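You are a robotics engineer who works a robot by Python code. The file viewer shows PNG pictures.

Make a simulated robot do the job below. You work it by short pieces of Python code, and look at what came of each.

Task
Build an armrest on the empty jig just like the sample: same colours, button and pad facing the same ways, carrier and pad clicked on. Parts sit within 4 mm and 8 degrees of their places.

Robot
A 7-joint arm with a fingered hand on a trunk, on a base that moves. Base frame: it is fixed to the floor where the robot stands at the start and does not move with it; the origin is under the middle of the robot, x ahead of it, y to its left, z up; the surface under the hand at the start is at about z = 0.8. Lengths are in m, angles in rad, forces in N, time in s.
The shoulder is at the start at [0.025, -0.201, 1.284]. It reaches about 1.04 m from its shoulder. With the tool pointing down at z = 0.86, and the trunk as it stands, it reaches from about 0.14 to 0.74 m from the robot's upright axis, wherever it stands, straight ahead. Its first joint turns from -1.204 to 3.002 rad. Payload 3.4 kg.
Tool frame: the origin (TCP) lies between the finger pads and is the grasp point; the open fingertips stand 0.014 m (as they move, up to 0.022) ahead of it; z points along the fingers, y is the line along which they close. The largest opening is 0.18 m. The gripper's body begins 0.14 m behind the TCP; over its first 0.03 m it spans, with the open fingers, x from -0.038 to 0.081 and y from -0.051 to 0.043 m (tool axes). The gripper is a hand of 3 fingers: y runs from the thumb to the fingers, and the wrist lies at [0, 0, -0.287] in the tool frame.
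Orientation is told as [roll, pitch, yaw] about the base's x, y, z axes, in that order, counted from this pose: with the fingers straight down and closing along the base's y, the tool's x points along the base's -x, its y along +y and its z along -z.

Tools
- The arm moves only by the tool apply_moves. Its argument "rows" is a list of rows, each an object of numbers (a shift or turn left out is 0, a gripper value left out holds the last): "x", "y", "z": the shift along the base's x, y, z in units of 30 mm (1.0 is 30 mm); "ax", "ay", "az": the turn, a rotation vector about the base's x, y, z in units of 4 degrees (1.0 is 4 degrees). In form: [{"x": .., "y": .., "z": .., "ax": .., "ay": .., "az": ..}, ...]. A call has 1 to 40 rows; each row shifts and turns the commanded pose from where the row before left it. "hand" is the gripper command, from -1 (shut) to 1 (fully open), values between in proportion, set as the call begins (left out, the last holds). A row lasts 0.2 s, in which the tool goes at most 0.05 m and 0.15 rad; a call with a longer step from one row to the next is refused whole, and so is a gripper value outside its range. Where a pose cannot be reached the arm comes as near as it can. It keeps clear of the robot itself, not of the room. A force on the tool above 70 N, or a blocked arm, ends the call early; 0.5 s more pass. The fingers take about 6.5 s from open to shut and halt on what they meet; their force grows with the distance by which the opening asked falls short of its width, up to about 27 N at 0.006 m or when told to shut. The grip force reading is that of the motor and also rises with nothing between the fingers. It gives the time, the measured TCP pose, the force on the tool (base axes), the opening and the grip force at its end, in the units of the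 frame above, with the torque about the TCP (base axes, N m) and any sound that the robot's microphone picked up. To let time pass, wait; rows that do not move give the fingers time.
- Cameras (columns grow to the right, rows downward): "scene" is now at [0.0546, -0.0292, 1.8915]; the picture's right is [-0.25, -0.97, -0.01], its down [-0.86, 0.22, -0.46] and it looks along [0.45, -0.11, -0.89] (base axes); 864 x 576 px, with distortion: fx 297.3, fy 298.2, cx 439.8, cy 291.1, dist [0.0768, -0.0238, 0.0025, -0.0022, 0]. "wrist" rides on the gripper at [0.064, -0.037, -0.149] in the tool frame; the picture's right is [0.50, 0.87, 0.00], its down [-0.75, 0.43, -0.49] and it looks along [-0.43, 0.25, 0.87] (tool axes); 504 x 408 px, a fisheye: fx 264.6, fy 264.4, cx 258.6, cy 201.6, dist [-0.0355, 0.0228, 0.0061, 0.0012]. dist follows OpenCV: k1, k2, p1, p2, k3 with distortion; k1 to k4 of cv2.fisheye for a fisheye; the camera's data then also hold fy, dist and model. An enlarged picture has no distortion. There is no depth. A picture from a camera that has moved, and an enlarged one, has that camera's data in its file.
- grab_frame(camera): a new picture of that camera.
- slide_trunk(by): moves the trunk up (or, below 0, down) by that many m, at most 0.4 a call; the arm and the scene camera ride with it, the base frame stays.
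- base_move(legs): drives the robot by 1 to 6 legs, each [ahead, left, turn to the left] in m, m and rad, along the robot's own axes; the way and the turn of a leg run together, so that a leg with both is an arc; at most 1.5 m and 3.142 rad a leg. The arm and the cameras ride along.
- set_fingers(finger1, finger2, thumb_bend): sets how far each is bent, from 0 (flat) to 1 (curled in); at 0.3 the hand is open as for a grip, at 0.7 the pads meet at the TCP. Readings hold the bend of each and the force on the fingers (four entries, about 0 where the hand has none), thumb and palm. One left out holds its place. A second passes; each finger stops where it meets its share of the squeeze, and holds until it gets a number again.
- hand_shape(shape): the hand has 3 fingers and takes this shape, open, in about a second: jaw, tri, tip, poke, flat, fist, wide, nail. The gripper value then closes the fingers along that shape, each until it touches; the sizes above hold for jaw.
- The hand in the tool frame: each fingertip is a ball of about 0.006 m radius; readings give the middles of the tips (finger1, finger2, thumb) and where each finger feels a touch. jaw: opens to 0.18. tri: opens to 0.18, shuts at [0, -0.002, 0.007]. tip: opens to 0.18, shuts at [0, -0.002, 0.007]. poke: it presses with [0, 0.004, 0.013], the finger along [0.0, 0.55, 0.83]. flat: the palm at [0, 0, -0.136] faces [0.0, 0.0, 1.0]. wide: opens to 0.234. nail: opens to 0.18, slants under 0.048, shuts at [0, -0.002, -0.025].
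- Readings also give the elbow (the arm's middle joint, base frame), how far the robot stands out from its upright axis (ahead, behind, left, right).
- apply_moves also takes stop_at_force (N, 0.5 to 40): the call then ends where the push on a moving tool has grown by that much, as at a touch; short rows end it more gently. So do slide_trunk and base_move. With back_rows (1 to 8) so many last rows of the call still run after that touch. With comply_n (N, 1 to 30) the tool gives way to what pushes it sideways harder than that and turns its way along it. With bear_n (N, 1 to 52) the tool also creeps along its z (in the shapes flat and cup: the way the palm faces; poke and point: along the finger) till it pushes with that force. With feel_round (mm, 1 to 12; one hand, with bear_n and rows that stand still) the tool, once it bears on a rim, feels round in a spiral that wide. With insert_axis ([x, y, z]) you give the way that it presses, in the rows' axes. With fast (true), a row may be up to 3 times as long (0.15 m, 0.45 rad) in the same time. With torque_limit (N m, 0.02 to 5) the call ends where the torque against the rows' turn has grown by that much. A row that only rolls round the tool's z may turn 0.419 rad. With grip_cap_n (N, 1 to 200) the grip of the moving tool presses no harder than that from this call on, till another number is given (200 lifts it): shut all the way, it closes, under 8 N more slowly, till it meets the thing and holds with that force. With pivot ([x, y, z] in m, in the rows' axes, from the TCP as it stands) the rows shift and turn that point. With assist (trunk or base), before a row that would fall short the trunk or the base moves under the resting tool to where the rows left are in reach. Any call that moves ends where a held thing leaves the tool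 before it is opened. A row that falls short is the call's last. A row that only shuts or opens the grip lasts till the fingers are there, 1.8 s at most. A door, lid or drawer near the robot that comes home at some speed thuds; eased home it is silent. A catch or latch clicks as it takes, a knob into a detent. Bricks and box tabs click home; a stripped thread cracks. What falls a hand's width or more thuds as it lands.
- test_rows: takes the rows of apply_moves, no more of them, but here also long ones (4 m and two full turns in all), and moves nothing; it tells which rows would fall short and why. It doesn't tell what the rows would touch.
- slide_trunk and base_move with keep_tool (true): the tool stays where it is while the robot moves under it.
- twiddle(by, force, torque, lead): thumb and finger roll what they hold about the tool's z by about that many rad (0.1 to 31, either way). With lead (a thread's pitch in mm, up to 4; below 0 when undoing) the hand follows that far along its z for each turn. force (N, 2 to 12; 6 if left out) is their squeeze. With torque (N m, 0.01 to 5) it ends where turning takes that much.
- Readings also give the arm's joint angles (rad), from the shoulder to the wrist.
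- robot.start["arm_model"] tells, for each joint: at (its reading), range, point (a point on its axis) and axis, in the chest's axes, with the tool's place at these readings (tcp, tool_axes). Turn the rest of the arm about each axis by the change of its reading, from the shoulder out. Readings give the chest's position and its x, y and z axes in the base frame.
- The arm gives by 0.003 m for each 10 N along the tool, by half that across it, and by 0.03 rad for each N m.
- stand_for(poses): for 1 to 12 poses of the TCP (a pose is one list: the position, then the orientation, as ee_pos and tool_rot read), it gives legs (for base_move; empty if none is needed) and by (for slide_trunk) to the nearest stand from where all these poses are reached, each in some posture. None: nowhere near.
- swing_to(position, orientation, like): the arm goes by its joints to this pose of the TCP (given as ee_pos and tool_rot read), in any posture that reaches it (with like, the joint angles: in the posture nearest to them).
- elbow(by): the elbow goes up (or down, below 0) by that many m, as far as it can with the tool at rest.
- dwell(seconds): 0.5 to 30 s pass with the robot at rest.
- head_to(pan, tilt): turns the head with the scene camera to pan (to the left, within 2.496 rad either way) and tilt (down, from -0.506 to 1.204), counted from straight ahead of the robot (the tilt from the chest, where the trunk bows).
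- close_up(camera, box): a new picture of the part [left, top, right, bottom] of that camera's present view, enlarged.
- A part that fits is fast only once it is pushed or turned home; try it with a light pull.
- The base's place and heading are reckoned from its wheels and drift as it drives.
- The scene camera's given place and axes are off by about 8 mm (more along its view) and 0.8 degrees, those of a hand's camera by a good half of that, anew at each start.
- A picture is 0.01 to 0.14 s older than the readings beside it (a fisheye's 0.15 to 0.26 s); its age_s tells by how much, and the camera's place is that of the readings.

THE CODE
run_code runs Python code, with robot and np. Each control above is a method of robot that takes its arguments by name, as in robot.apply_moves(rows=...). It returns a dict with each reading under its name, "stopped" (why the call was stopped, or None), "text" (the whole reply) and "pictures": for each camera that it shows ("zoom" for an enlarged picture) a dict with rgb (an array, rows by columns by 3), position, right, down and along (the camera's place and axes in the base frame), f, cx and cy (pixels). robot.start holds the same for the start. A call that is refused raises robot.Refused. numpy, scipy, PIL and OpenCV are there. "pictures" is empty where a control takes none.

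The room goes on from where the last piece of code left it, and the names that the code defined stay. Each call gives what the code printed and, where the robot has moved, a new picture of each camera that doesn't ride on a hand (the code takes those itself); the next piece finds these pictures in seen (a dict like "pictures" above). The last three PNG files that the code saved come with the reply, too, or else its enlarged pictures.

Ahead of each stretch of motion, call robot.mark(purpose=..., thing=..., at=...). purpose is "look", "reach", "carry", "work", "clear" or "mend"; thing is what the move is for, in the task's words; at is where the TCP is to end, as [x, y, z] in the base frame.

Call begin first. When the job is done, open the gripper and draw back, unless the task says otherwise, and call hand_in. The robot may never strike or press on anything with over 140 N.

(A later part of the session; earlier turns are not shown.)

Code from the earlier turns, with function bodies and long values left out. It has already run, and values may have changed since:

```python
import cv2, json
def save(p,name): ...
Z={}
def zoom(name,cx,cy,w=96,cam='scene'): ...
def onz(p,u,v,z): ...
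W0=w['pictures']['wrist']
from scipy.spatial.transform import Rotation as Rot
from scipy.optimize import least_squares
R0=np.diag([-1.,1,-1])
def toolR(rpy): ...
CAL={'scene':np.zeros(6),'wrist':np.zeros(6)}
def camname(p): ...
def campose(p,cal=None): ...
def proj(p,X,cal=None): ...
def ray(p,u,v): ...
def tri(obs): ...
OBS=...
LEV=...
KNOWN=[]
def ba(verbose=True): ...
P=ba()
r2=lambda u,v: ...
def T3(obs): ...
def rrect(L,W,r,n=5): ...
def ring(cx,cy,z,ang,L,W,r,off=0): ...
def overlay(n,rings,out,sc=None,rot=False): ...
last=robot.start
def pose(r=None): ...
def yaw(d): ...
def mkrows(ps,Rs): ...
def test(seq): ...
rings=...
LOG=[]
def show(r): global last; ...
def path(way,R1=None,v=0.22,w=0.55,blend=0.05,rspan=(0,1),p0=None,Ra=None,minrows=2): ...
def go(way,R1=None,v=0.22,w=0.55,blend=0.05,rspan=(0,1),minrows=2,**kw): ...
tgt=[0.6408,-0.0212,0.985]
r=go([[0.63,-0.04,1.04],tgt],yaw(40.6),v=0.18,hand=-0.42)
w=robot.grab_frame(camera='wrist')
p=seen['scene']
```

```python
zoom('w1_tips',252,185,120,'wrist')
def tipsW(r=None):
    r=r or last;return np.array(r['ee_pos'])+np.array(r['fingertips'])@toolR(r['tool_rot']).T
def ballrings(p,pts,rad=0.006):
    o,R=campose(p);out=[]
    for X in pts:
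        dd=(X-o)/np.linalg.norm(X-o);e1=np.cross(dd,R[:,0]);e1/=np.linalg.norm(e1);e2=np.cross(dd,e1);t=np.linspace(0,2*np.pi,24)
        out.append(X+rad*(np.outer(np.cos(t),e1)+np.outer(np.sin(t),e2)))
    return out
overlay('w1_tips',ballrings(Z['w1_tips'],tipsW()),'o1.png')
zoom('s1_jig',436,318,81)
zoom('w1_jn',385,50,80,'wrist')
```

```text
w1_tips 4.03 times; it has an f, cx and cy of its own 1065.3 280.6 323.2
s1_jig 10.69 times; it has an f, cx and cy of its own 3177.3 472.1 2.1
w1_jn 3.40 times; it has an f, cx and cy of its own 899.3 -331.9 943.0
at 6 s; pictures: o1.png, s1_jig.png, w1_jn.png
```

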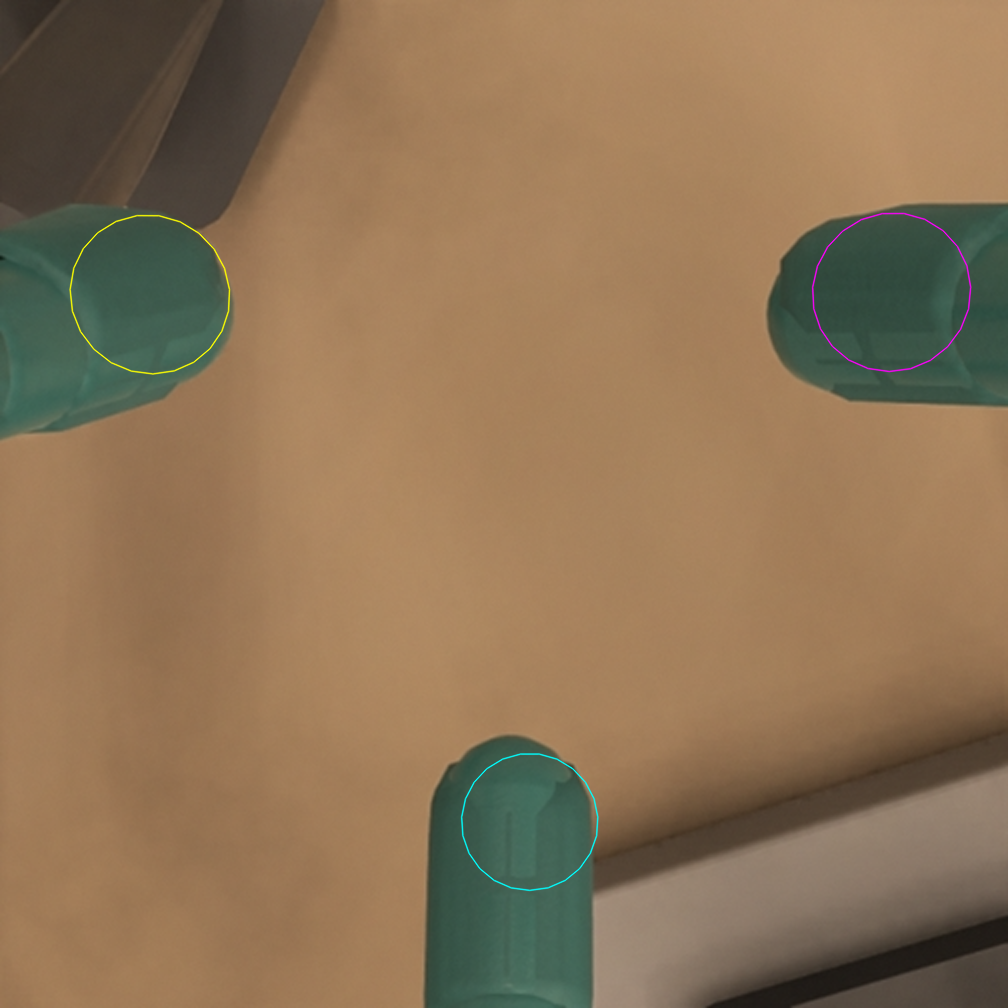

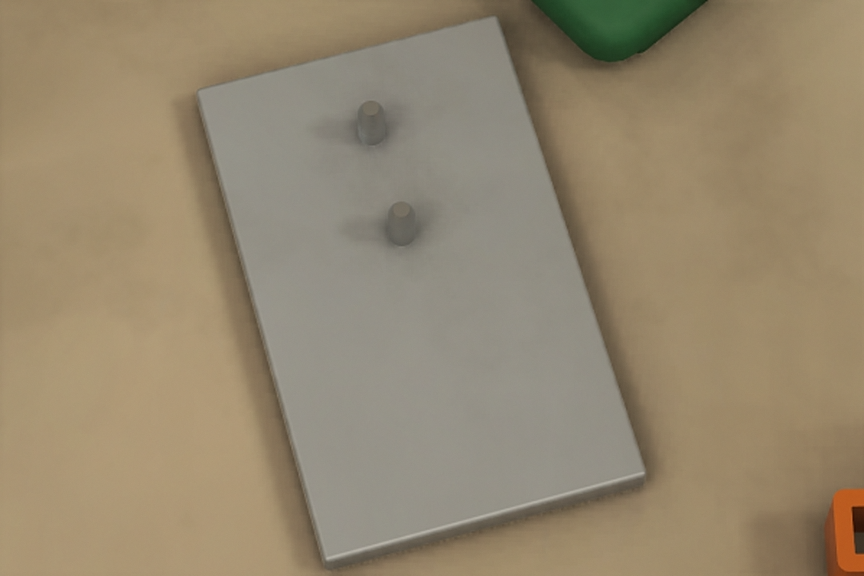

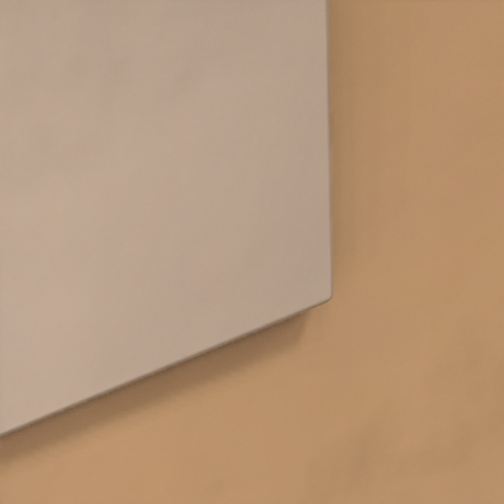

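```python
for rr,pp in ((robot.start,W0),(last,Z['W1'])):
    Rt=toolR(rr['tool_rot']);print((pp['position']-rr['ee_pos'])@Rt,np.array([pp['right'],pp['down'],pp['along']])@Rt)
VN={}
def vid(p): return (camname(p),)+tuple(np.round(p['position'],4))
def campose(p,cal=None,vn=None):
    c=(cal or CAL)[camname(p)]
    if '_R' not in p:
        R=np.array([p['right'],p['down'],p['along']],float).T;U,_,Vt=np.linalg.svd(R);p['_R']=U@Vt;p['_v']=vid(p)
    R=p['_R'];c=c+(VN if vn is None else vn).get(p['_v'],0)
    return np.array(p['position'])+R@c[3:], R@cv2.Rodrigues(np.array(c[:3]))[0]
def pj(p,X,cal,vn):
    o,R=campose(p,cal,vn);Xc=(X-o)@R;return np.array([Xc[0]/Xc[2]*p['f']+p['cx'],Xc[1]/Xc[2]*p['f']+p['cy']])
ZK=[]
def ba(verbose=True,sp=0.0004,sr=0.0012):
    names=list(OBS); X0=np.array([tri(OBS[n]) for n in names])
    views=sorted({vid(Z[o[0]]) for n in names for o in OBS[n]});nv=len(views);k=12+6*nv
    def res(x):
        cal={'scene':x[:6],'wrist':x[6:12]};V=x[12:k].reshape(-1,6);vn=dict(zip(views,V));X=dict(zip(names,x[k:].reshape(-1,3)));r=[]
        r+=list(x[:3]/np.radians(.5))+list(x[3:6]/[.005,.005,.008])+list(x[6:9]/np.radians(.3))+list(x[9:12]/[.003,.003,.004])
        r+=list((V/([sr]*3+[sp]*3)).ravel())
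        for n in names:
            for im,u,v in OBS[n]: r+=list((pj(Z[im],X[n],cal,vn)-[u,v])/1.0)
        for L in LEV:
            zz=np.array([X[n][2] for n in L]);r+=list((zz-zz.mean())/0.0003)
        for n,zv,sg in ZK:r.append((X[n][2]-zv)/sg)
        for im,u,v,Pk,sg in KNOWN: r+=list((pj(Z[im],Pk,cal,{})-[u,v])/sg)
        return np.array(r)
    sol=least_squares(res,np.r_[CAL['scene'],CAL['wrist'],np.zeros(6*nv),X0.ravel()],x_scale=0.001,max_nfev=12)
    x=sol.x;CAL['scene']=x[:6].copy();CAL['wrist']=x[6:12].copy();VN.clear();VN.update(dict(zip(views,x[12:k].reshape(-1,6))))
    sd=np.sqrt(np.diag(np.linalg.inv(sol.jac.T@sol.jac)))
    P=dict(zip(names,x[k:].reshape(-1,3)))
    print('cost',sol.cost,len(sol.fun)-len(x));print(CAL,sd[:12]);print(np.array(list(VN.values())))
    if verbose:
        for i,n in enumerate(names): print(n,P[n],sd[k+3*i:k+3+3*i],[np.round(proj(Z[im],P[n])[0]-[u,v],1).tolist() for im,u,v in OBS[n]])
    return P
OBS['pinF']+=[('w1_pins',226.3,243.5),('s1_jig',371,108.5)]
OBS['pinN']+=[('w1_pins',366,180),('s1_jig',401,209.5)]
OBS['jFR']+=[('w1_pins',48,83),('s1_jig',496,16.5)]
OBS['jFL']+=[('w1_pins',173,480),('s1_jig',199,90.5)]
OBS['jNR']+=[('s1_jig',644.5,472.5)]
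OBS['jNL']=[('jig',327,558),('s1_jig',325,560),('w1_jn',331,298)];LEV[1].append('jNL')
OBS['y1']+=[('w1_yel',326,192)];OBS['y2']+=[('w1_yel',298,162.5)];OBS['y3']+=[('w1_yel',160.5,252.5)];OBS['y4']+=[('w1_yel',189.5,280)]
OBS['tNL']+=[('w1_yel',357,378)]
OBS['hF2']=[('s1_brk',596.5,297.5),('w1_brk',139.8,159.5)];OBS['hN2']=[('s1_brk',534,374.3),('w1_brk',258.5,220)];LEV[4]+=['hF2','hN2']
Rt=toolR(last['tool_rot']);e=np.array(last['ee_pos'])
KNOWN=[('w1_tips',424,154,e+Rt@[.028,.016,.0071],4),('w1_tips',255,401.5,e+Rt@[-.0277,.016,.0071],4),('w1_tips',76,152.5,e+Rt@[0,-.0324,.0071],4)]
P=ba()
```

```text
[ 0.0673 -0.037  -0.1489] [[ 0.5008  0.8656  0.0014]
 [-0.753   0.4364 -0.4925]
 [-0.4269  0.2456  0.8704]]
[ 0.0645 -0.0342 -0.1483] [[ 0.4995  0.8664 -0.0004]
 [-0.7539  0.4343 -0.493 ]
 [-0.4269  0.2465  0.87  ]]
cost 19.079973668882793 82
{'scene': array([ 0.007 ,  0.0025, -0.0053, -0.0014,  0.0021, -0.0119]), 'wrist': array([ 0.0018,  0.0024, -0.0028,  0.0017,  0.0003, -0.0065])} [0.0025 0.0024 0.0018 0.0026 0.0028 0.002  0.0016 0.0016 0.0017 0.0005 0.0005 0.0018]
[[ 0.      0.0001 -0.0002 -0.     -0.      0.0001]
 [ 0.0001 -0.      0.0001  0.      0.     -0.0001]
 [-0.0004  0.0006 -0.0001  0.0001  0.0001 -0.0001]
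 [ 0.0006 -0.0005 -0.     -0.     -0.0001  0.0001]]
o1 [ 0.3722 -0.2424  0.8248] [0.0008 0.0007 0.0019] [[0.3, -0.3], [0.5, 0.1]]
o2 [ 0.3625 -0.2824  0.8248] [0.0008 0.0007 0.0019] [[0.2, -0.0], [0.2, 0.2]]
o3 [ 0.3459 -0.2784  0.825 ] [0.0008 0.0007 0.0019] [[-0.1, 0.4], [-0.4, 0.2]]
o4 [ 0.3555 -0.2382  0.8249] [0.0008 0.0007 0.0019] [[-0.2, -0.3], [0.1, -0.5]]
y1 [0.3128 0.2546 0.825 ] [0.0009 0.0012 0.0019] [[0.3, -0.0], [0.2, -0.8], [-0.2, 0.7]]
y2 [0.322  0.24   0.8249] [0.0009 0.0012 0.0019] [[0.2, -0.4], [1.2, -0.8], [-0.5, 0.0]]
y3 [0.3568 0.2626 0.8249] [0.0009 0.0012 0.0019] [[0.0, -0.3], [0.4, -0.4], [-0.0, 0.1]]
y4 [0.3475 0.2769 0.825 ] [0.0009 0.0013 0.0019] [[-0.5, -0.2], [-0.8, -0.6], [0.6, -0.2]]
pinF [ 0.5647 -0.1137  0.8278] [0.0008 0.0009 0.0019] [[0.6, -0.0], [0.4, 0.4], [0.0, 0.1], [-0.2, -0.1]]
pinN [ 0.5214 -0.1148  0.8281] [0.0008 0.0009 0.0019] [[-0.2, 0.2], [-0.6, -0.0], [0.0, -0.0], [-0.1, 0.3]]
holeF [ 0.7    -0.0856  0.8018] [0.001  0.0011 0.002 ] [[-0.0, -0.2], [0.1, -0.3]]
holeN [ 0.6717 -0.0528  0.8018] [0.0009 0.0011 0.002 ] [[-0.1, -0.1], [-0.0, -0.3]]
jFR [ 0.6021 -0.1719  0.8053] [0.0009 0.0009 0.0019] [[0.3, 0.1], [0.8, -0.2], [-0.7, -0.2], [-0.5, -0.1]]
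jFL [ 0.5991 -0.0533  0.8054] [0.0008 0.001  0.0019] [[-0.2, 0.0], [-0.7, -0.1], [0.6, -0.5], [-0.7, -0.1]]
jNR [ 0.4086 -0.1778  0.8053] [0.0008 0.0008 0.0019] [[-0.2, 0.2], [-0.4, 1.5], [0.6, 0.5]]
tNL [0.2624 0.3804 0.7941] [0.001  0.0016 0.0021] [[-0.5, -0.4], [0.2, 0.1], [-0.1, -0.3]]
tNR [ 0.2911 -0.7206  0.7941] [0.0015 0.0013 0.0021] [[0.8, -0.1], [0.4, 0.4]]
tFR [ 0.8389 -0.7057  0.7941] [0.0021 0.0018 0.0021] [[-0.4, 0.3], [-1.0, -0.1]]
signL [0.503  0.2518 0.8408] [0.0009 0.0013 0.002 ] [[0.3, 1.4], [-1.1, 2.0]]
signR [0.506  0.1416 0.8408] [0.0008 0.0011 0.002 ] [[0.0, 0.2], [-0.2, 0.2]]
jNL [ 0.4052 -0.0583  0.8054] [0.0008 0.0009 0.0019] [[-0.8, -0.2], [0.4, 0.4], [-0.2, -0.3]]
hF2 [ 0.7567 -0.1012  0.8017] [0.0011 0.0011 0.002 ] [[0.2, -0.5], [0.4, 0.1]]
hN2 [ 0.7274 -0.0694  0.8017] [0.001  0.0011 0.002 ] [[0.3, -0.4], [0.4, 0.2]]
at 6 s; pictures: none, as the robot has not moved
```

```python
w=robot.grab_frame(camera='wrist');print(w['text']);print({k:v for k,v in w.items() if k not in('pictures','text')});print(w['pictures']['wrist']['position'])
t=robot.test_rows(rows=[{'x':0}]);print(t['text'],{k:v for k,v in t.items() if k!='text'});print(tipsW())
print([a for a in dir(robot) if not a.startswith('_')])
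AM=robot.start['arm_model']
def fk(r):
    q=np.array(r['joint angles'])-AM['at'];M=np.eye(4)
    for qi,pt,ax in zip(q,AM['point'],AM['axis']):
        Ri=Rot.from_rotvec(np.array(ax)/np.linalg.norm(ax)*qi).as_matrix();Mi=np.eye(4);Mi[:3,:3]=Ri;Mi[:3,3]=np.array(pt)-Ri@pt;M=M@Mi
    t=M[:3,:3]@AM['tcp']+M[:3,3];return np.array(r['chest position'])+t@np.array(r['chest axes'])
print(fk(robot.start),fk(last))
```

```text
taken
{'stopped': None, 'taken': ''}
[ 0.6119 -0.0886  1.1358]
every row is in reach
fingertips at the last pose, as now bent (base frame): [[0.606, -0.027, 0.98], [0.649, 0.01, 0.98], [0.66, -0.046, 0.98]] {'stopped': None, 'every row is in reach': '', 'fingertips at the last pose, as now bent (base frame)': [[0.606, -0.027, 0.98], [0.649, 0.01, 0.98], [0.66, -0.046, 0.98]], 'pictures': {}}
[[ 0.6064 -0.0271  0.9803]
 [ 0.6491  0.0095  0.9803]
 [ 0.6598 -0.0461  0.9806]]
['Refused', 'start']
[ 0.3513 -0.5504  1.1345] [ 0.6374 -0.0134  0.9888]
at 6 s; pictures: scene
```

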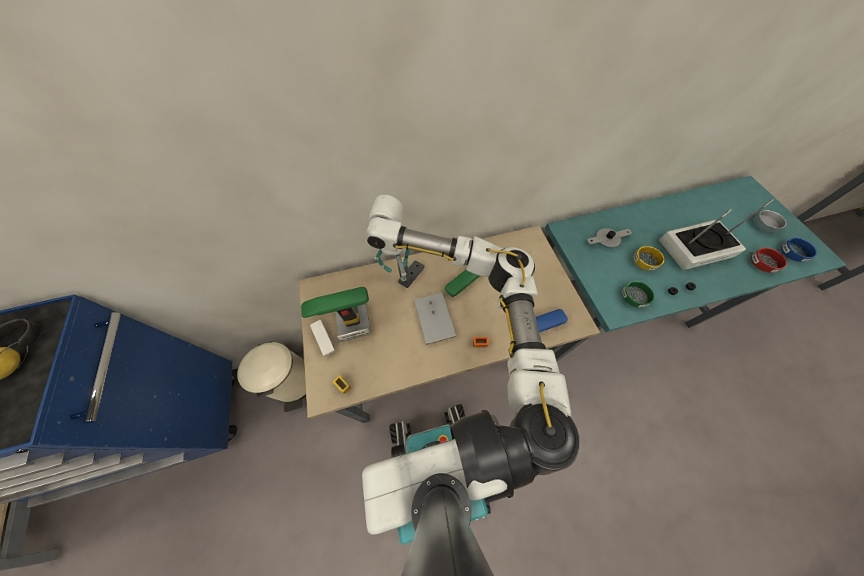

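```python
MC=np.array([[0.5,0.8660254,0],[-0.75355,0.43506,-0.49283],[-0.4268,0.24641,0.87013]]).T;U,_,Vt=np.linalg.svd(MC);MC=U@Vt
PC=np.array([0.064,-0.037,-0.149])
def toolcam(p):
    campose(p);Rt=p['_R']@MC.T;return np.array(p['position'])-Rt@PC,Rt
e,Rt=toolcam(Z['w1_tips']);print(e,Rot.from_matrix(Rt@R0).as_euler('xyz'))
KNOWN=[('w1_tips',424,154,e+Rt@[.028,.016,.0071],4),('w1_tips',255,401.5,e+Rt@[-.0277,.016,.0071],4),('w1_tips',76,152.5,e+Rt@[0,-.0324,.0071],4)]
P=ba()
T=P['tNL'][2]
hF,hN=P['hF2'],P['hN2'];u=(hF-hN)[:2];u/=np.linalg.norm(u);angB=np.degrees(np.arctan2(u[1],u[0]));cB=hN[:2]-0.0453*u;print(angB,cB,T)
def brk_rings(c,ang,z0):
    uu=np.array([np.cos(np.radians(ang)),np.sin(np.radians(ang))])
    return [ring(*c,z0+.0077,ang+90,.0398,.015,.002),ring(*c,z0+.139,ang+90,.0398,.015,.002),ring(*c,z0+.144,ang+90,.035,.0105,.002),ring(*c,z0+.0077,ang,.132,.0535,.008,0.0428),ring(*(c+.0453*uu),z0+.0077,0,.011,.011,.0055),ring(*(c+.0886*uu),z0+.0077,0,.011,.011,.0055)]
overlay('w1_brk',brk_rings(cB,angB,T),'o1.png')
```

```text
[ 0.6364 -0.0189  0.9868] [0.0015 0.001  0.7053]
cost 19.52117621849193 82
{'scene': array([ 0.0064,  0.002 , -0.0064, -0.0021,  0.0033, -0.0104]), 'wrist': array([ 0.0021,  0.0033, -0.0036,  0.0042,  0.0009, -0.0058])} [0.0025 0.0024 0.0018 0.0026 0.0028 0.002  0.0016 0.0016 0.0017 0.0005 0.0005 0.0018]
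[[ 0.      0.0001 -0.0002 -0.     -0.      0.0001]
 [ 0.0001 -0.      0.0001  0.      0.     -0.0001]
 [-0.0002  0.0005 -0.0003  0.0001  0.0001 -0.    ]
 [ 0.0004 -0.0004  0.     -0.0001 -0.0001  0.    ]]
o1 [ 0.3708 -0.2406  0.8255] [0.0008 0.0007 0.0019] [[0.3, -0.3], [0.5, 0.1]]
o2 [ 0.3612 -0.2806  0.8256] [0.0008 0.0007 0.0019] [[0.2, -0.0], [0.2, 0.2]]
o3 [ 0.3446 -0.2766  0.8257] [0.0008 0.0007 0.0019] [[-0.1, 0.4], [-0.4, 0.1]]
o4 [ 0.3541 -0.2365  0.8257] [0.0008 0.0007 0.0019] [[-0.2, -0.3], [0.1, -0.5]]
y1 [0.3109 0.2551 0.8257] [0.0009 0.0012 0.0019] [[0.3, -0.0], [0.2, -0.8], [-0.2, 0.7]]
y2 [0.3201 0.2405 0.8257] [0.0009 0.0012 0.0019] [[0.2, -0.4], [1.2, -0.8], [-0.5, 0.1]]
y3 [0.3548 0.2631 0.8256] [0.0009 0.0012 0.0019] [[0.1, -0.3], [0.3, -0.4], [0.0, 0.2]]
y4 [0.3455 0.2773 0.8257] [0.0009 0.0013 0.0019] [[-0.5, -0.3], [-0.8, -0.6], [0.6, -0.1]]
pinF [ 0.5626 -0.112   0.8284] [0.0008 0.0009 0.0019] [[0.6, -0.0], [0.4, 0.4], [0.0, 0.1], [-0.2, -0.1]]
pinN [ 0.5194 -0.1131  0.8287] [0.0008 0.0009 0.0019] [[-0.2, 0.2], [-0.6, -0.0], [0.0, -0.1], [-0.1, 0.3]]
holeF [ 0.6975 -0.0838  0.8024] [0.001  0.0011 0.002 ] [[-0.0, -0.2], [0.2, -0.3]]
holeN [ 0.6692 -0.0512  0.8024] [0.0009 0.0011 0.002 ] [[-0.1, -0.1], [0.0, -0.3]]
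jFR [ 0.6   -0.17   0.806] [0.0008 0.0009 0.0019] [[0.3, 0.1], [0.9, -0.1], [-0.7, -0.3], [-0.5, -0.1]]
jFL [ 0.5968 -0.0517  0.8061] [0.0008 0.001  0.0019] [[-0.2, -0.0], [-0.7, -0.1], [0.6, -0.5], [-0.7, -0.2]]
jNR [ 0.4071 -0.1761  0.806 ] [0.0008 0.0008 0.0019] [[-0.3, 0.2], [-0.4, 1.5], [0.6, 0.5]]
tNL [0.2605 0.3805 0.7949] [0.001  0.0016 0.0021] [[-0.5, -0.4], [0.2, 0.1], [-0.1, -0.3]]
tNR [ 0.2904 -0.7177  0.7949] [0.0015 0.0013 0.0021] [[0.8, -0.1], [0.4, 0.5]]
tFR [ 0.8366 -0.7021  0.7949] [0.0021 0.0018 0.0021] [[-0.4, 0.3], [-1.0, -0.1]]
signL [0.5007 0.2525 0.8414] [0.0009 0.0013 0.002 ] [[0.3, 1.4], [-1.1, 2.0]]
signR [0.5038 0.1426 0.8414] [0.0008 0.0011 0.002 ] [[0.0, 0.2], [-0.2, 0.2]]
jNL [ 0.4035 -0.057   0.8061] [0.0008 0.0009 0.0019] [[-0.8, -0.2], [0.4, 0.4], [-0.3, -0.4]]
hF2 [ 0.754  -0.0993  0.8024] [0.0011 0.0011 0.002 ] [[0.2, -0.5], [0.4, 0.1]]
hN2 [ 0.7248 -0.0676  0.8024] [0.001  0.0011 0.002 ] [[0.3, -0.4], [0.4, 0.2]]
-47.29485028928893 [ 0.6941 -0.0343] 0.7949152395583134
at 6 s; pictures: o1.png
```

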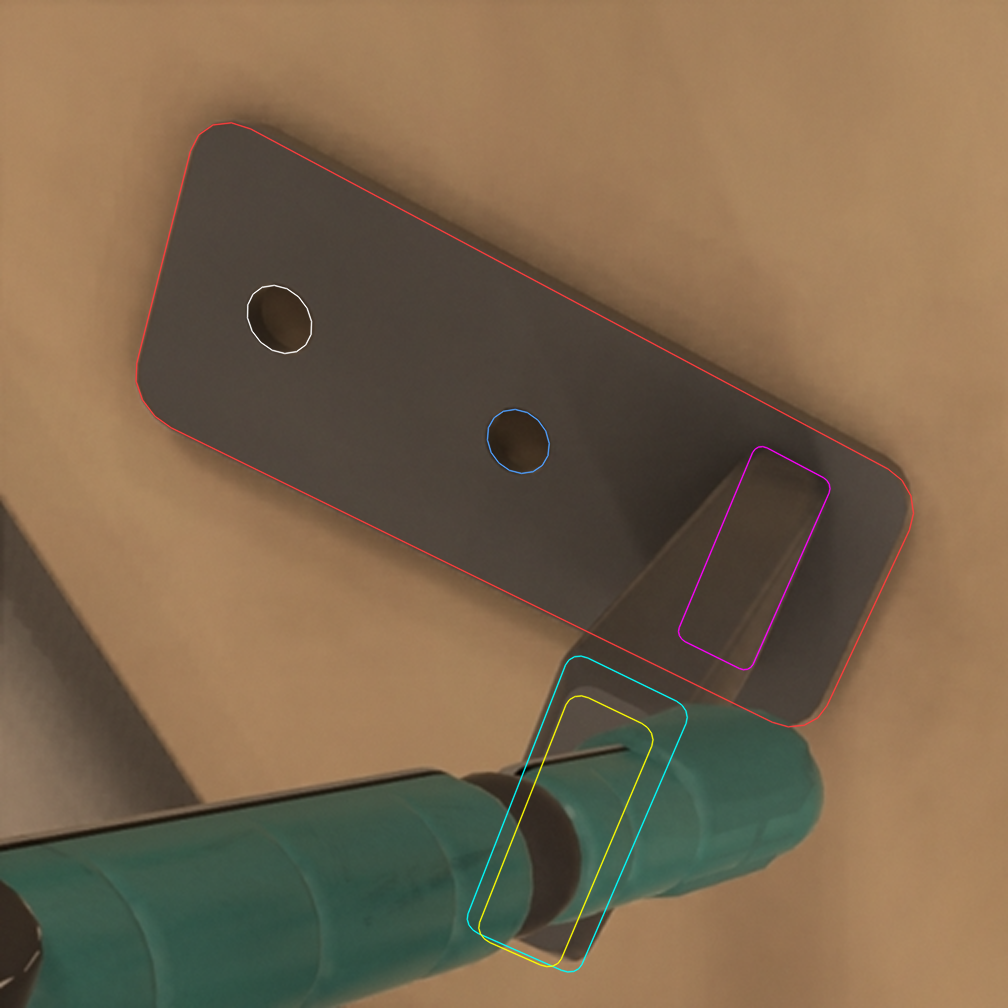

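```python
def pose(r=None):
    p=robot.grab_frame(camera='wrist')['pictures']['wrist'];Z['W']=p;e,Rt=toolcam(p);return e,Rot.from_matrix(Rt@R0)
def here():
    e,R=pose();print('TCP(cam)',e,R.as_euler('xyz',degrees=True),'ee-cam',np.array(last['ee_pos'])-e);return e,R
def ty(d): return np.array([-np.sin(np.radians(d)),np.cos(np.radians(d))])
psi=angB+90;g=cB+0.0045*ty(psi)
robot.mark(purpose='reach',thing='grey bracket of the armrest',at=[*g,0.875])
go([[*g,0.975],[*g,0.875]],yaw(psi),v=0.09,blend=0.02)
here();zoom('w2',230,150,200,'wrist');overlay('w2',brk_rings(cB,angB,T),'o1.png')
```

```text
time=8.4; stopped=None; ee_pos=[0.6928, -0.0321, 0.8752]; tool_rot=[-0.004, -0.001, 0.749]; wrist_force=[0.4, -0.1, 0.0]; torque=[0.01, -0.04, 0.0]; gripper_width=0.052; gripper_force=0.0; bend=[0.59, 0.59, 0.58]; finger forces=[0.0, 0.0, 0.0, 0.1, 0.0, 0.0]; fingertips=[[0.0287, 0.016, 0.0072], [-0.0276, 0.0161, 0.0072], [0.0003, -0.0331, 0.0069]]; joint angles=[1.347, 0.223, -1.482, 1.159, 1.332, -1.508, -1.388]; chest position=[0.0111, -0.0028, 1.2835] {"joints allow a turn about the tool's z of": [4.538, -1.571]}
TCP(cam) [ 0.692  -0.032   0.8744] [-0.2924 -0.1219 42.9494] ee-cam [ 0.0008 -0.0001  0.0008]
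w2 2.12 times; it has an f, cx and cy of its own 559.7 332.1 388.9
at 8 s; pictures: scene, w2.png, o1.png
```

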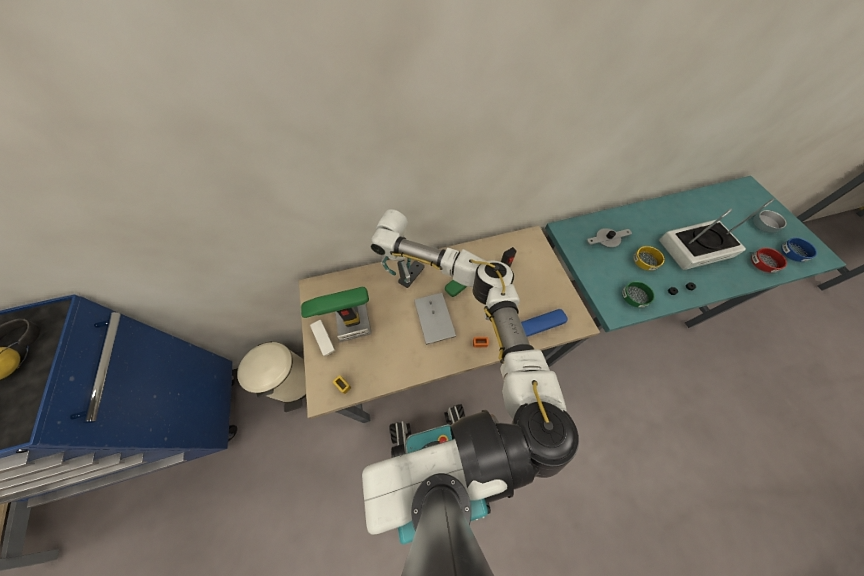

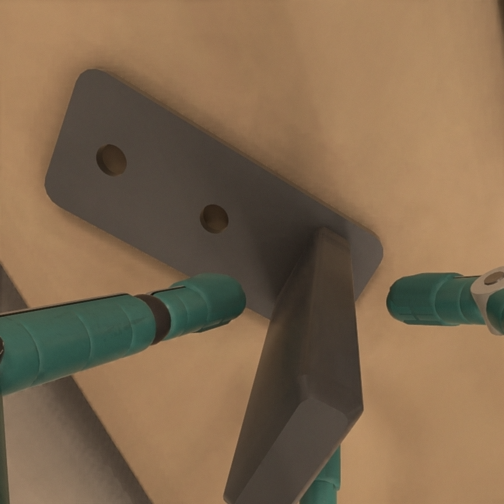

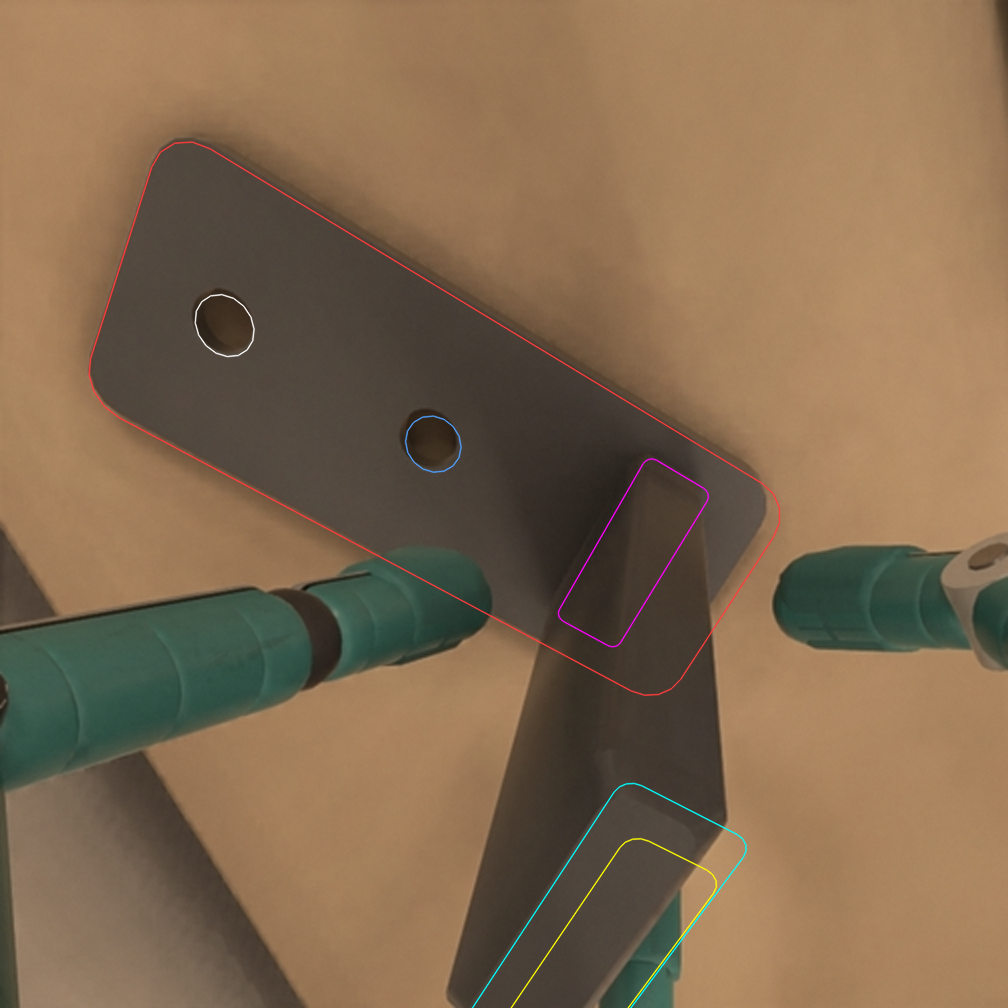

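```python
r=show(robot.apply_moves(rows=[{}],hand=-1,grip_cap_n=20));print(r['text'])
here();zoom('w3',230,150,200,'wrist');overlay('w3',brk_rings(cB,angB,T),'o1.png')
save(Z['W'],'w.png')
```

```text
time=12.0; stopped=None; ee_pos=[0.6926, -0.0333, 0.8758]; tool_rot=[-0.007, -0.002, 0.75]; wrist_force=[0.7, 0.0, -0.8]; torque=[0.0, 0.03, 0.0]; gripper_width=0.0177; gripper_force=19.8; bend=[0.71, 0.7, 0.64]; finger forces=[19.4, 16.1, 0.1, 0.0, 22.2, 0.1]; fingertips=[[0.0019, 0.0052, 0.0057], [-0.0056, 0.0044, 0.0043], [0.0002, -0.0179, 0.0064]]; joint angles=[1.346, 0.227, -1.482, 1.164, 1.33, -1.506, -1.386]; chest position=[0.0113, -0.0035, 1.2829] {'mean force': [-0.39, 0.13, 0.01], 'touch': [[0.0001, 0.002, 0.0062], [-0.005, 0.0038, 0.005], [0.0003, -0.0148, 0.006]], "joints allow a turn about the tool's z of": [4.538, -1.571]}
time: 12.0
ee_pos: [0.6926, -0.0333, 0.8758]
tool_rot: [-0.007, -0.002, 0.75]
wrist_force: [0.7, 0.0, -0.8]
mean force: [-0.39, 0.13, 0.01]
torque: [0.0, 0.03, 0.0]
gripper_width: 0.0177
gripper_force: 19.8
shape: jaw
bend: [0.71, 0.7, 0.64]
finger forces: [19.4, 16.1, 0.1, 0.0, 22.2, 0.1]
fingertips: [[0.0019, 0.0052, 0.0057], [-0.0056, 0.0044, 0.0043], [0.0002, -0.0179, 0.0064]]
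touch: [[0.0001, 0.002, 0.0062], [-0.005, 0.0038, 0.005], [0.0003, -0.0148, 0.006]]
joint angles: [1.346, 0.227, -1.482, 1.164, 1.33, -1.506, -1.386]
elbow: [0.4001, -0.2577, 1.1961]
joints allow a turn about the tool's z of: [4.538, -1.571]
trunk travel left (down, up): [-0.39, 0.152]
robot x, y, heading: [0.0028, -0.0028, -0.005]
stands out: [0.748, 0.256, 0.239, 0.335]
chest position: [0.0113, -0.0035, 1.2829]
chest axes: [[0.9997, 0.0001, -0.0226], [0.0, 1.0, 0.0024], [0.0226, -0.0024, 0.9997]]
head pan, tilt: [-0.253, 1.089]
TCP(cam) [ 0.6912 -0.0332  0.875 ] [-0.2244 -0.074  42.9487] ee-cam [ 0.0014 -0.0001  0.0008]
w3 2.12 times; it has an f, cx and cy of its own 559.7 332.1 388.9
at 12 s; pictures: scene, w3.png, o1.png, w.png
```

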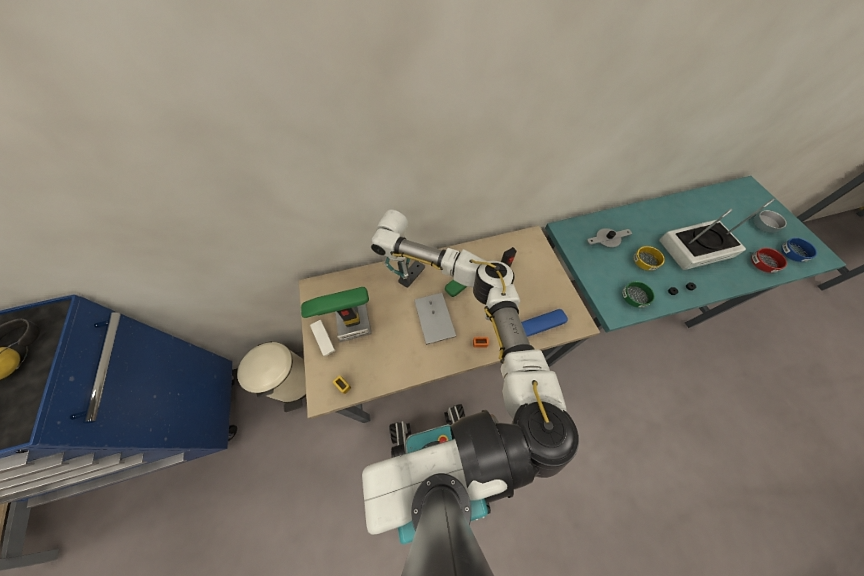

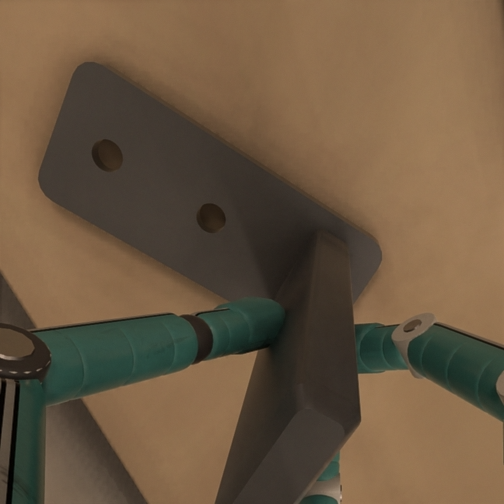

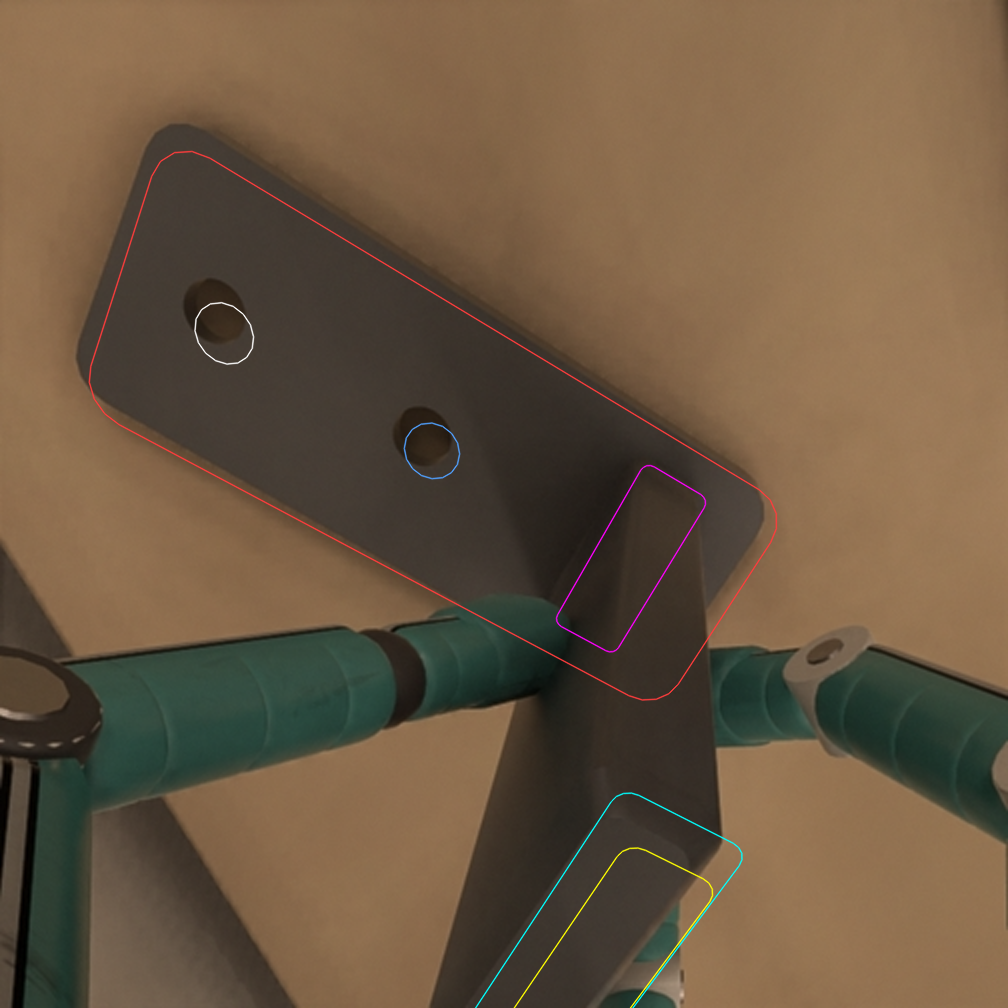

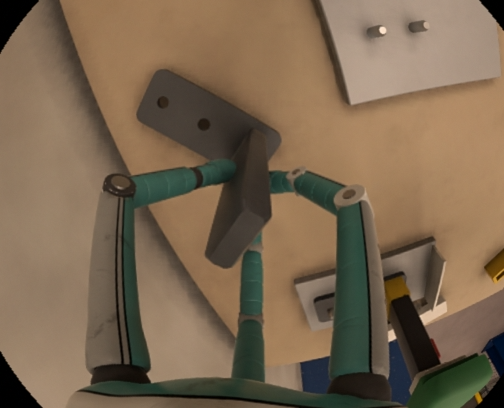

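```python
e1,Rt1=toolcam(Z['W1'])
for o in ([('s1_brk',156,207),('W1',250,334)],[('s1_brk',216,297),('W1',251.5,269)],[('s1_brk',304,349),('W1',252,222)]):
    X=T3(o);q=(X-e1)@Rt1;print('  tool',q,np.hypot(q[0],q[1]))
zoom('w3_pins',385,55,110,'wrist')
zoom('w3_smp',385,300,170,'wrist')
zoom('w3_smp2',440,360,90,'wrist')
```

```text
[0.6609 0.0468 1.0513] [[0.5, 1.7], [-0.7, 0.6]]
  tool [-0.0612  0.0342 -0.0646] 0.07007864219888198
[0.6568 0.0368 1.0015] [[0.6, 0.9], [-0.3, 0.4]]
  tool [-0.0516  0.0291 -0.0147] 0.059290719377764325
[0.6478 0.0135 0.9754] [[-1.2, -1.4], [0.4, -0.7]]
  tool [-0.0296  0.0172  0.0114] 0.034276276408090646
w3_pins 2.44 times; it has an f, cx and cy of its own 645.1 -189.8 753.1
w3_smp 1.69 times; it has an f, cx and cy of its own 447.7 -71.1 -1.2
w3_smp2 1.20 times; it has an f, cx and cy of its own 318.4 -178.9 -178.9
at 12 s; pictures: w3_pins.png, w3_smp.png, w3_smp2.png
```

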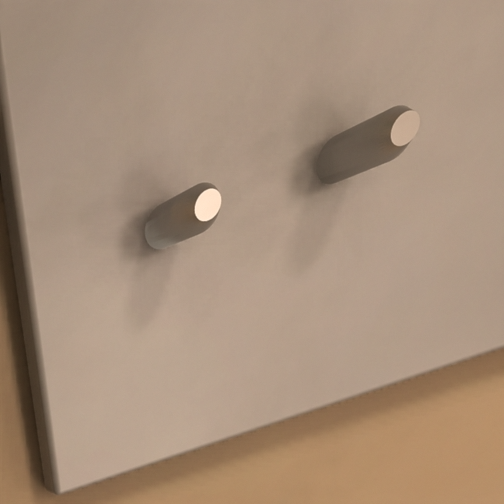

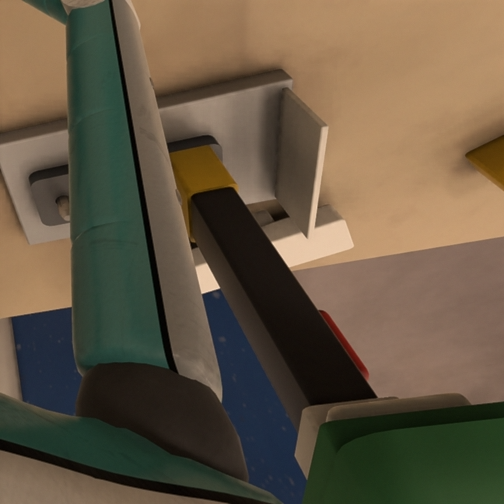

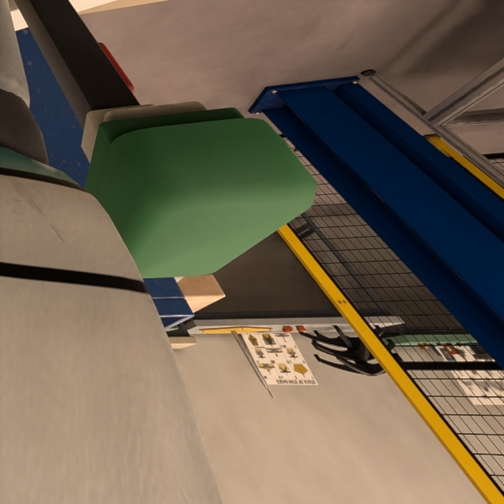

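```python
OBS['pinF']+=[('w3_pins',207.7,205)];OBS['pinN']+=[('w3_pins',405,128)];OBS['jFL']+=[('w3_pins',58,493)]
OBS['hF2']+=[('w2',111.2,159.7)];OBS['hN2']+=[('w2',214,218.7)]
P=ba(sp=0.0008)
```

```text
cost 21.624585681443374 92
{'scene': array([ 0.007 ,  0.0026, -0.0053, -0.0018,  0.0033, -0.0087]), 'wrist': array([ 0.0021,  0.0024, -0.0027,  0.0043,  0.0009, -0.0058])} [0.0025 0.0024 0.002  0.0027 0.0028 0.0023 0.0016 0.0016 0.0019 0.0005 0.0005 0.0018]
[[-0.      0.0001 -0.0002 -0.0001  0.      0.0003]
 [ 0.0001 -0.0001  0.0001  0.      0.0001 -0.0004]
 [-0.0001  0.0004 -0.0002  0.0003  0.0002 -0.0001]
 [ 0.0008 -0.0003 -0.     -0.0005 -0.0008 -0.0007]
 [-0.0005 -0.0001  0.0001  0.0001  0.0004  0.0008]
 [ 0.      0.     -0.      0.0001  0.     -0.0001]]
o1 [ 0.3711 -0.2411  0.8264] [0.0008 0.0008 0.002 ] [[0.2, -0.3], [0.4, 0.1]]
o2 [ 0.3614 -0.281   0.8264] [0.0008 0.0008 0.002 ] [[0.2, -0.0], [0.2, 0.2]]
o3 [ 0.3449 -0.277   0.8266] [0.0008 0.0008 0.002 ] [[-0.1, 0.4], [-0.4, 0.1]]
o4 [ 0.3544 -0.237   0.8265] [0.0008 0.0008 0.002 ] [[-0.2, -0.3], [0.0, -0.5]]
y1 [0.3119 0.2535 0.8265] [0.0009 0.0013 0.002 ] [[0.3, -0.0], [0.2, -0.8], [-0.2, 0.7]]
y2 [0.3211 0.239  0.8265] [0.0009 0.0012 0.002 ] [[0.2, -0.4], [1.1, -0.8], [-0.5, 0.1]]
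y3 [0.3558 0.2614 0.8264] [0.0009 0.0013 0.002 ] [[0.1, -0.3], [0.3, -0.4], [0.0, 0.2]]
y4 [0.3465 0.2757 0.8265] [0.0009 0.0013 0.002 ] [[-0.5, -0.3], [-0.8, -0.6], [0.6, -0.1]]
pinF [ 0.5626 -0.1131  0.8294] [0.0007 0.0009 0.0019] [[0.5, -0.0], [0.7, 0.5], [0.1, -0.0], [-0.2, -0.1], [-0.2, -0.1]]
pinN [ 0.5195 -0.1142  0.8297] [0.0007 0.0008 0.0019] [[-0.1, 0.1], [-0.5, 0.0], [0.2, -0.4], [-0.0, 0.2], [-0.1, 0.3]]
holeF [ 0.6973 -0.0852  0.8034] [0.0009 0.001  0.002 ] [[-0.0, -0.2], [0.2, -0.3]]
holeN [ 0.6692 -0.0526  0.8034] [0.0008 0.001  0.002 ] [[-0.1, -0.1], [0.0, -0.3]]
jFR [ 0.5999 -0.1711  0.8069] [0.0008 0.0009 0.002 ] [[0.3, 0.1], [0.9, -0.2], [-0.8, -0.2], [-0.5, -0.1]]
jFL [ 0.597 -0.053  0.807] [0.0007 0.0009 0.002 ] [[-0.3, -0.1], [-0.9, -0.1], [0.3, -0.4], [-0.7, -0.2], [0.6, -0.1]]
jNR [ 0.4073 -0.1769  0.8069] [0.0008 0.0008 0.002 ] [[-0.2, 0.3], [-0.5, 1.4], [0.5, 0.5]]
tNL [0.2618 0.3787 0.7958] [0.0012 0.0017 0.0021] [[-0.5, -0.4], [0.2, 0.1], [-0.1, -0.3]]
tNR [ 0.2903 -0.7173  0.7957] [0.0016 0.0015 0.0021] [[0.9, -0.1], [0.5, 0.5]]
tFR [ 0.8355 -0.7025  0.7958] [0.0022 0.0018 0.0021] [[-0.4, 0.3], [-0.9, -0.2]]
signL [0.5013 0.2507 0.8422] [0.0009 0.0013 0.002 ] [[0.3, 1.4], [-1.1, 2.1]]
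signR [0.5043 0.141  0.8422] [0.0008 0.0011 0.002 ] [[-0.0, 0.2], [-0.2, 0.2]]
jNL [ 0.4039 -0.058   0.807 ] [0.0008 0.0009 0.002 ] [[-0.8, -0.1], [0.4, 0.4], [-0.3, -0.3]]
hF2 [ 0.7537 -0.1006  0.8033] [0.0009 0.001  0.0021] [[0.2, -0.2], [0.5, 0.1], [-0.4, -0.1]]
hN2 [ 0.7247 -0.069   0.8033] [0.0009 0.001  0.002 ] [[0.4, -0.5], [0.0, 0.2], [0.5, 0.1]]
at 12 s; pictures: none, as the robot has not moved
```

```python
T=P['tNL'][2];angJ=1.6;uJ=np.array([np.cos(np.radians(angJ)),np.sin(np.radians(angJ))]);cJ=P['pinN'][:2]-0.0445*uJ
g=cJ+0.0065*ty(90+angJ);e,R=pose()
robot.mark(purpose='carry',thing='grey bracket onto the pins of the empty jig',at=[*g,0.886])
go([[e[0],e[1],0.945],[*g,0.94],[*g,0.921]],yaw(90+angJ),v=0.10,w=0.4,blend=0.04,rspan=(0.15,0.9))
here();zoom('w4',230,150,200,'wrist');zoom('w4h',185,115,90,'wrist');zoom('s4',432,310,75)
```

```text
time=16.4; stopped=None; ee_pos=[0.47, -0.1146, 0.9213]; tool_rot=[0.005, -0.004, 1.596]; wrist_force=[0.2, 0.8, -6.0]; torque=[0.04, 0.11, -0.02]; gripper_width=0.0177; gripper_force=20.0; bend=[0.71, 0.7, 0.64]; finger forces=[0.0, 0.0, 0.0, 0.0, 20.7, 0.0]; fingertips=[[0.0012, 0.0051, 0.0068], [-0.0058, 0.0037, 0.0034], [0.0002, -0.0179, 0.0064]]; joint angles=[1.325, 0.77, -1.487, 2.19, 1.361, -1.599, -1.758]; chest position=[0.0101, -0.0053, 1.2837] {'touch': [None, None, [0.0004, -0.0152, 0.0062]], "joints allow a turn about the tool's z of": [4.887, -1.222]}
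TCP(cam) [ 0.4706 -0.1149  0.9204] [ 0.2336 -0.1515 91.5424] ee-cam [-0.0006  0.0003  0.0009]
w4 2.12 times; it has an f, cx and cy of its own 559.7 332.1 388.9
w4h 4.53 times; it has an f, cx and cy of its own 1198.7 635.9 697.5
s4 11.54 times; it has an f, cx and cy of its own 3431.4 521.1 71.2
at 16 s; pictures: scene, w4.png, w4h.png, s4.png
```

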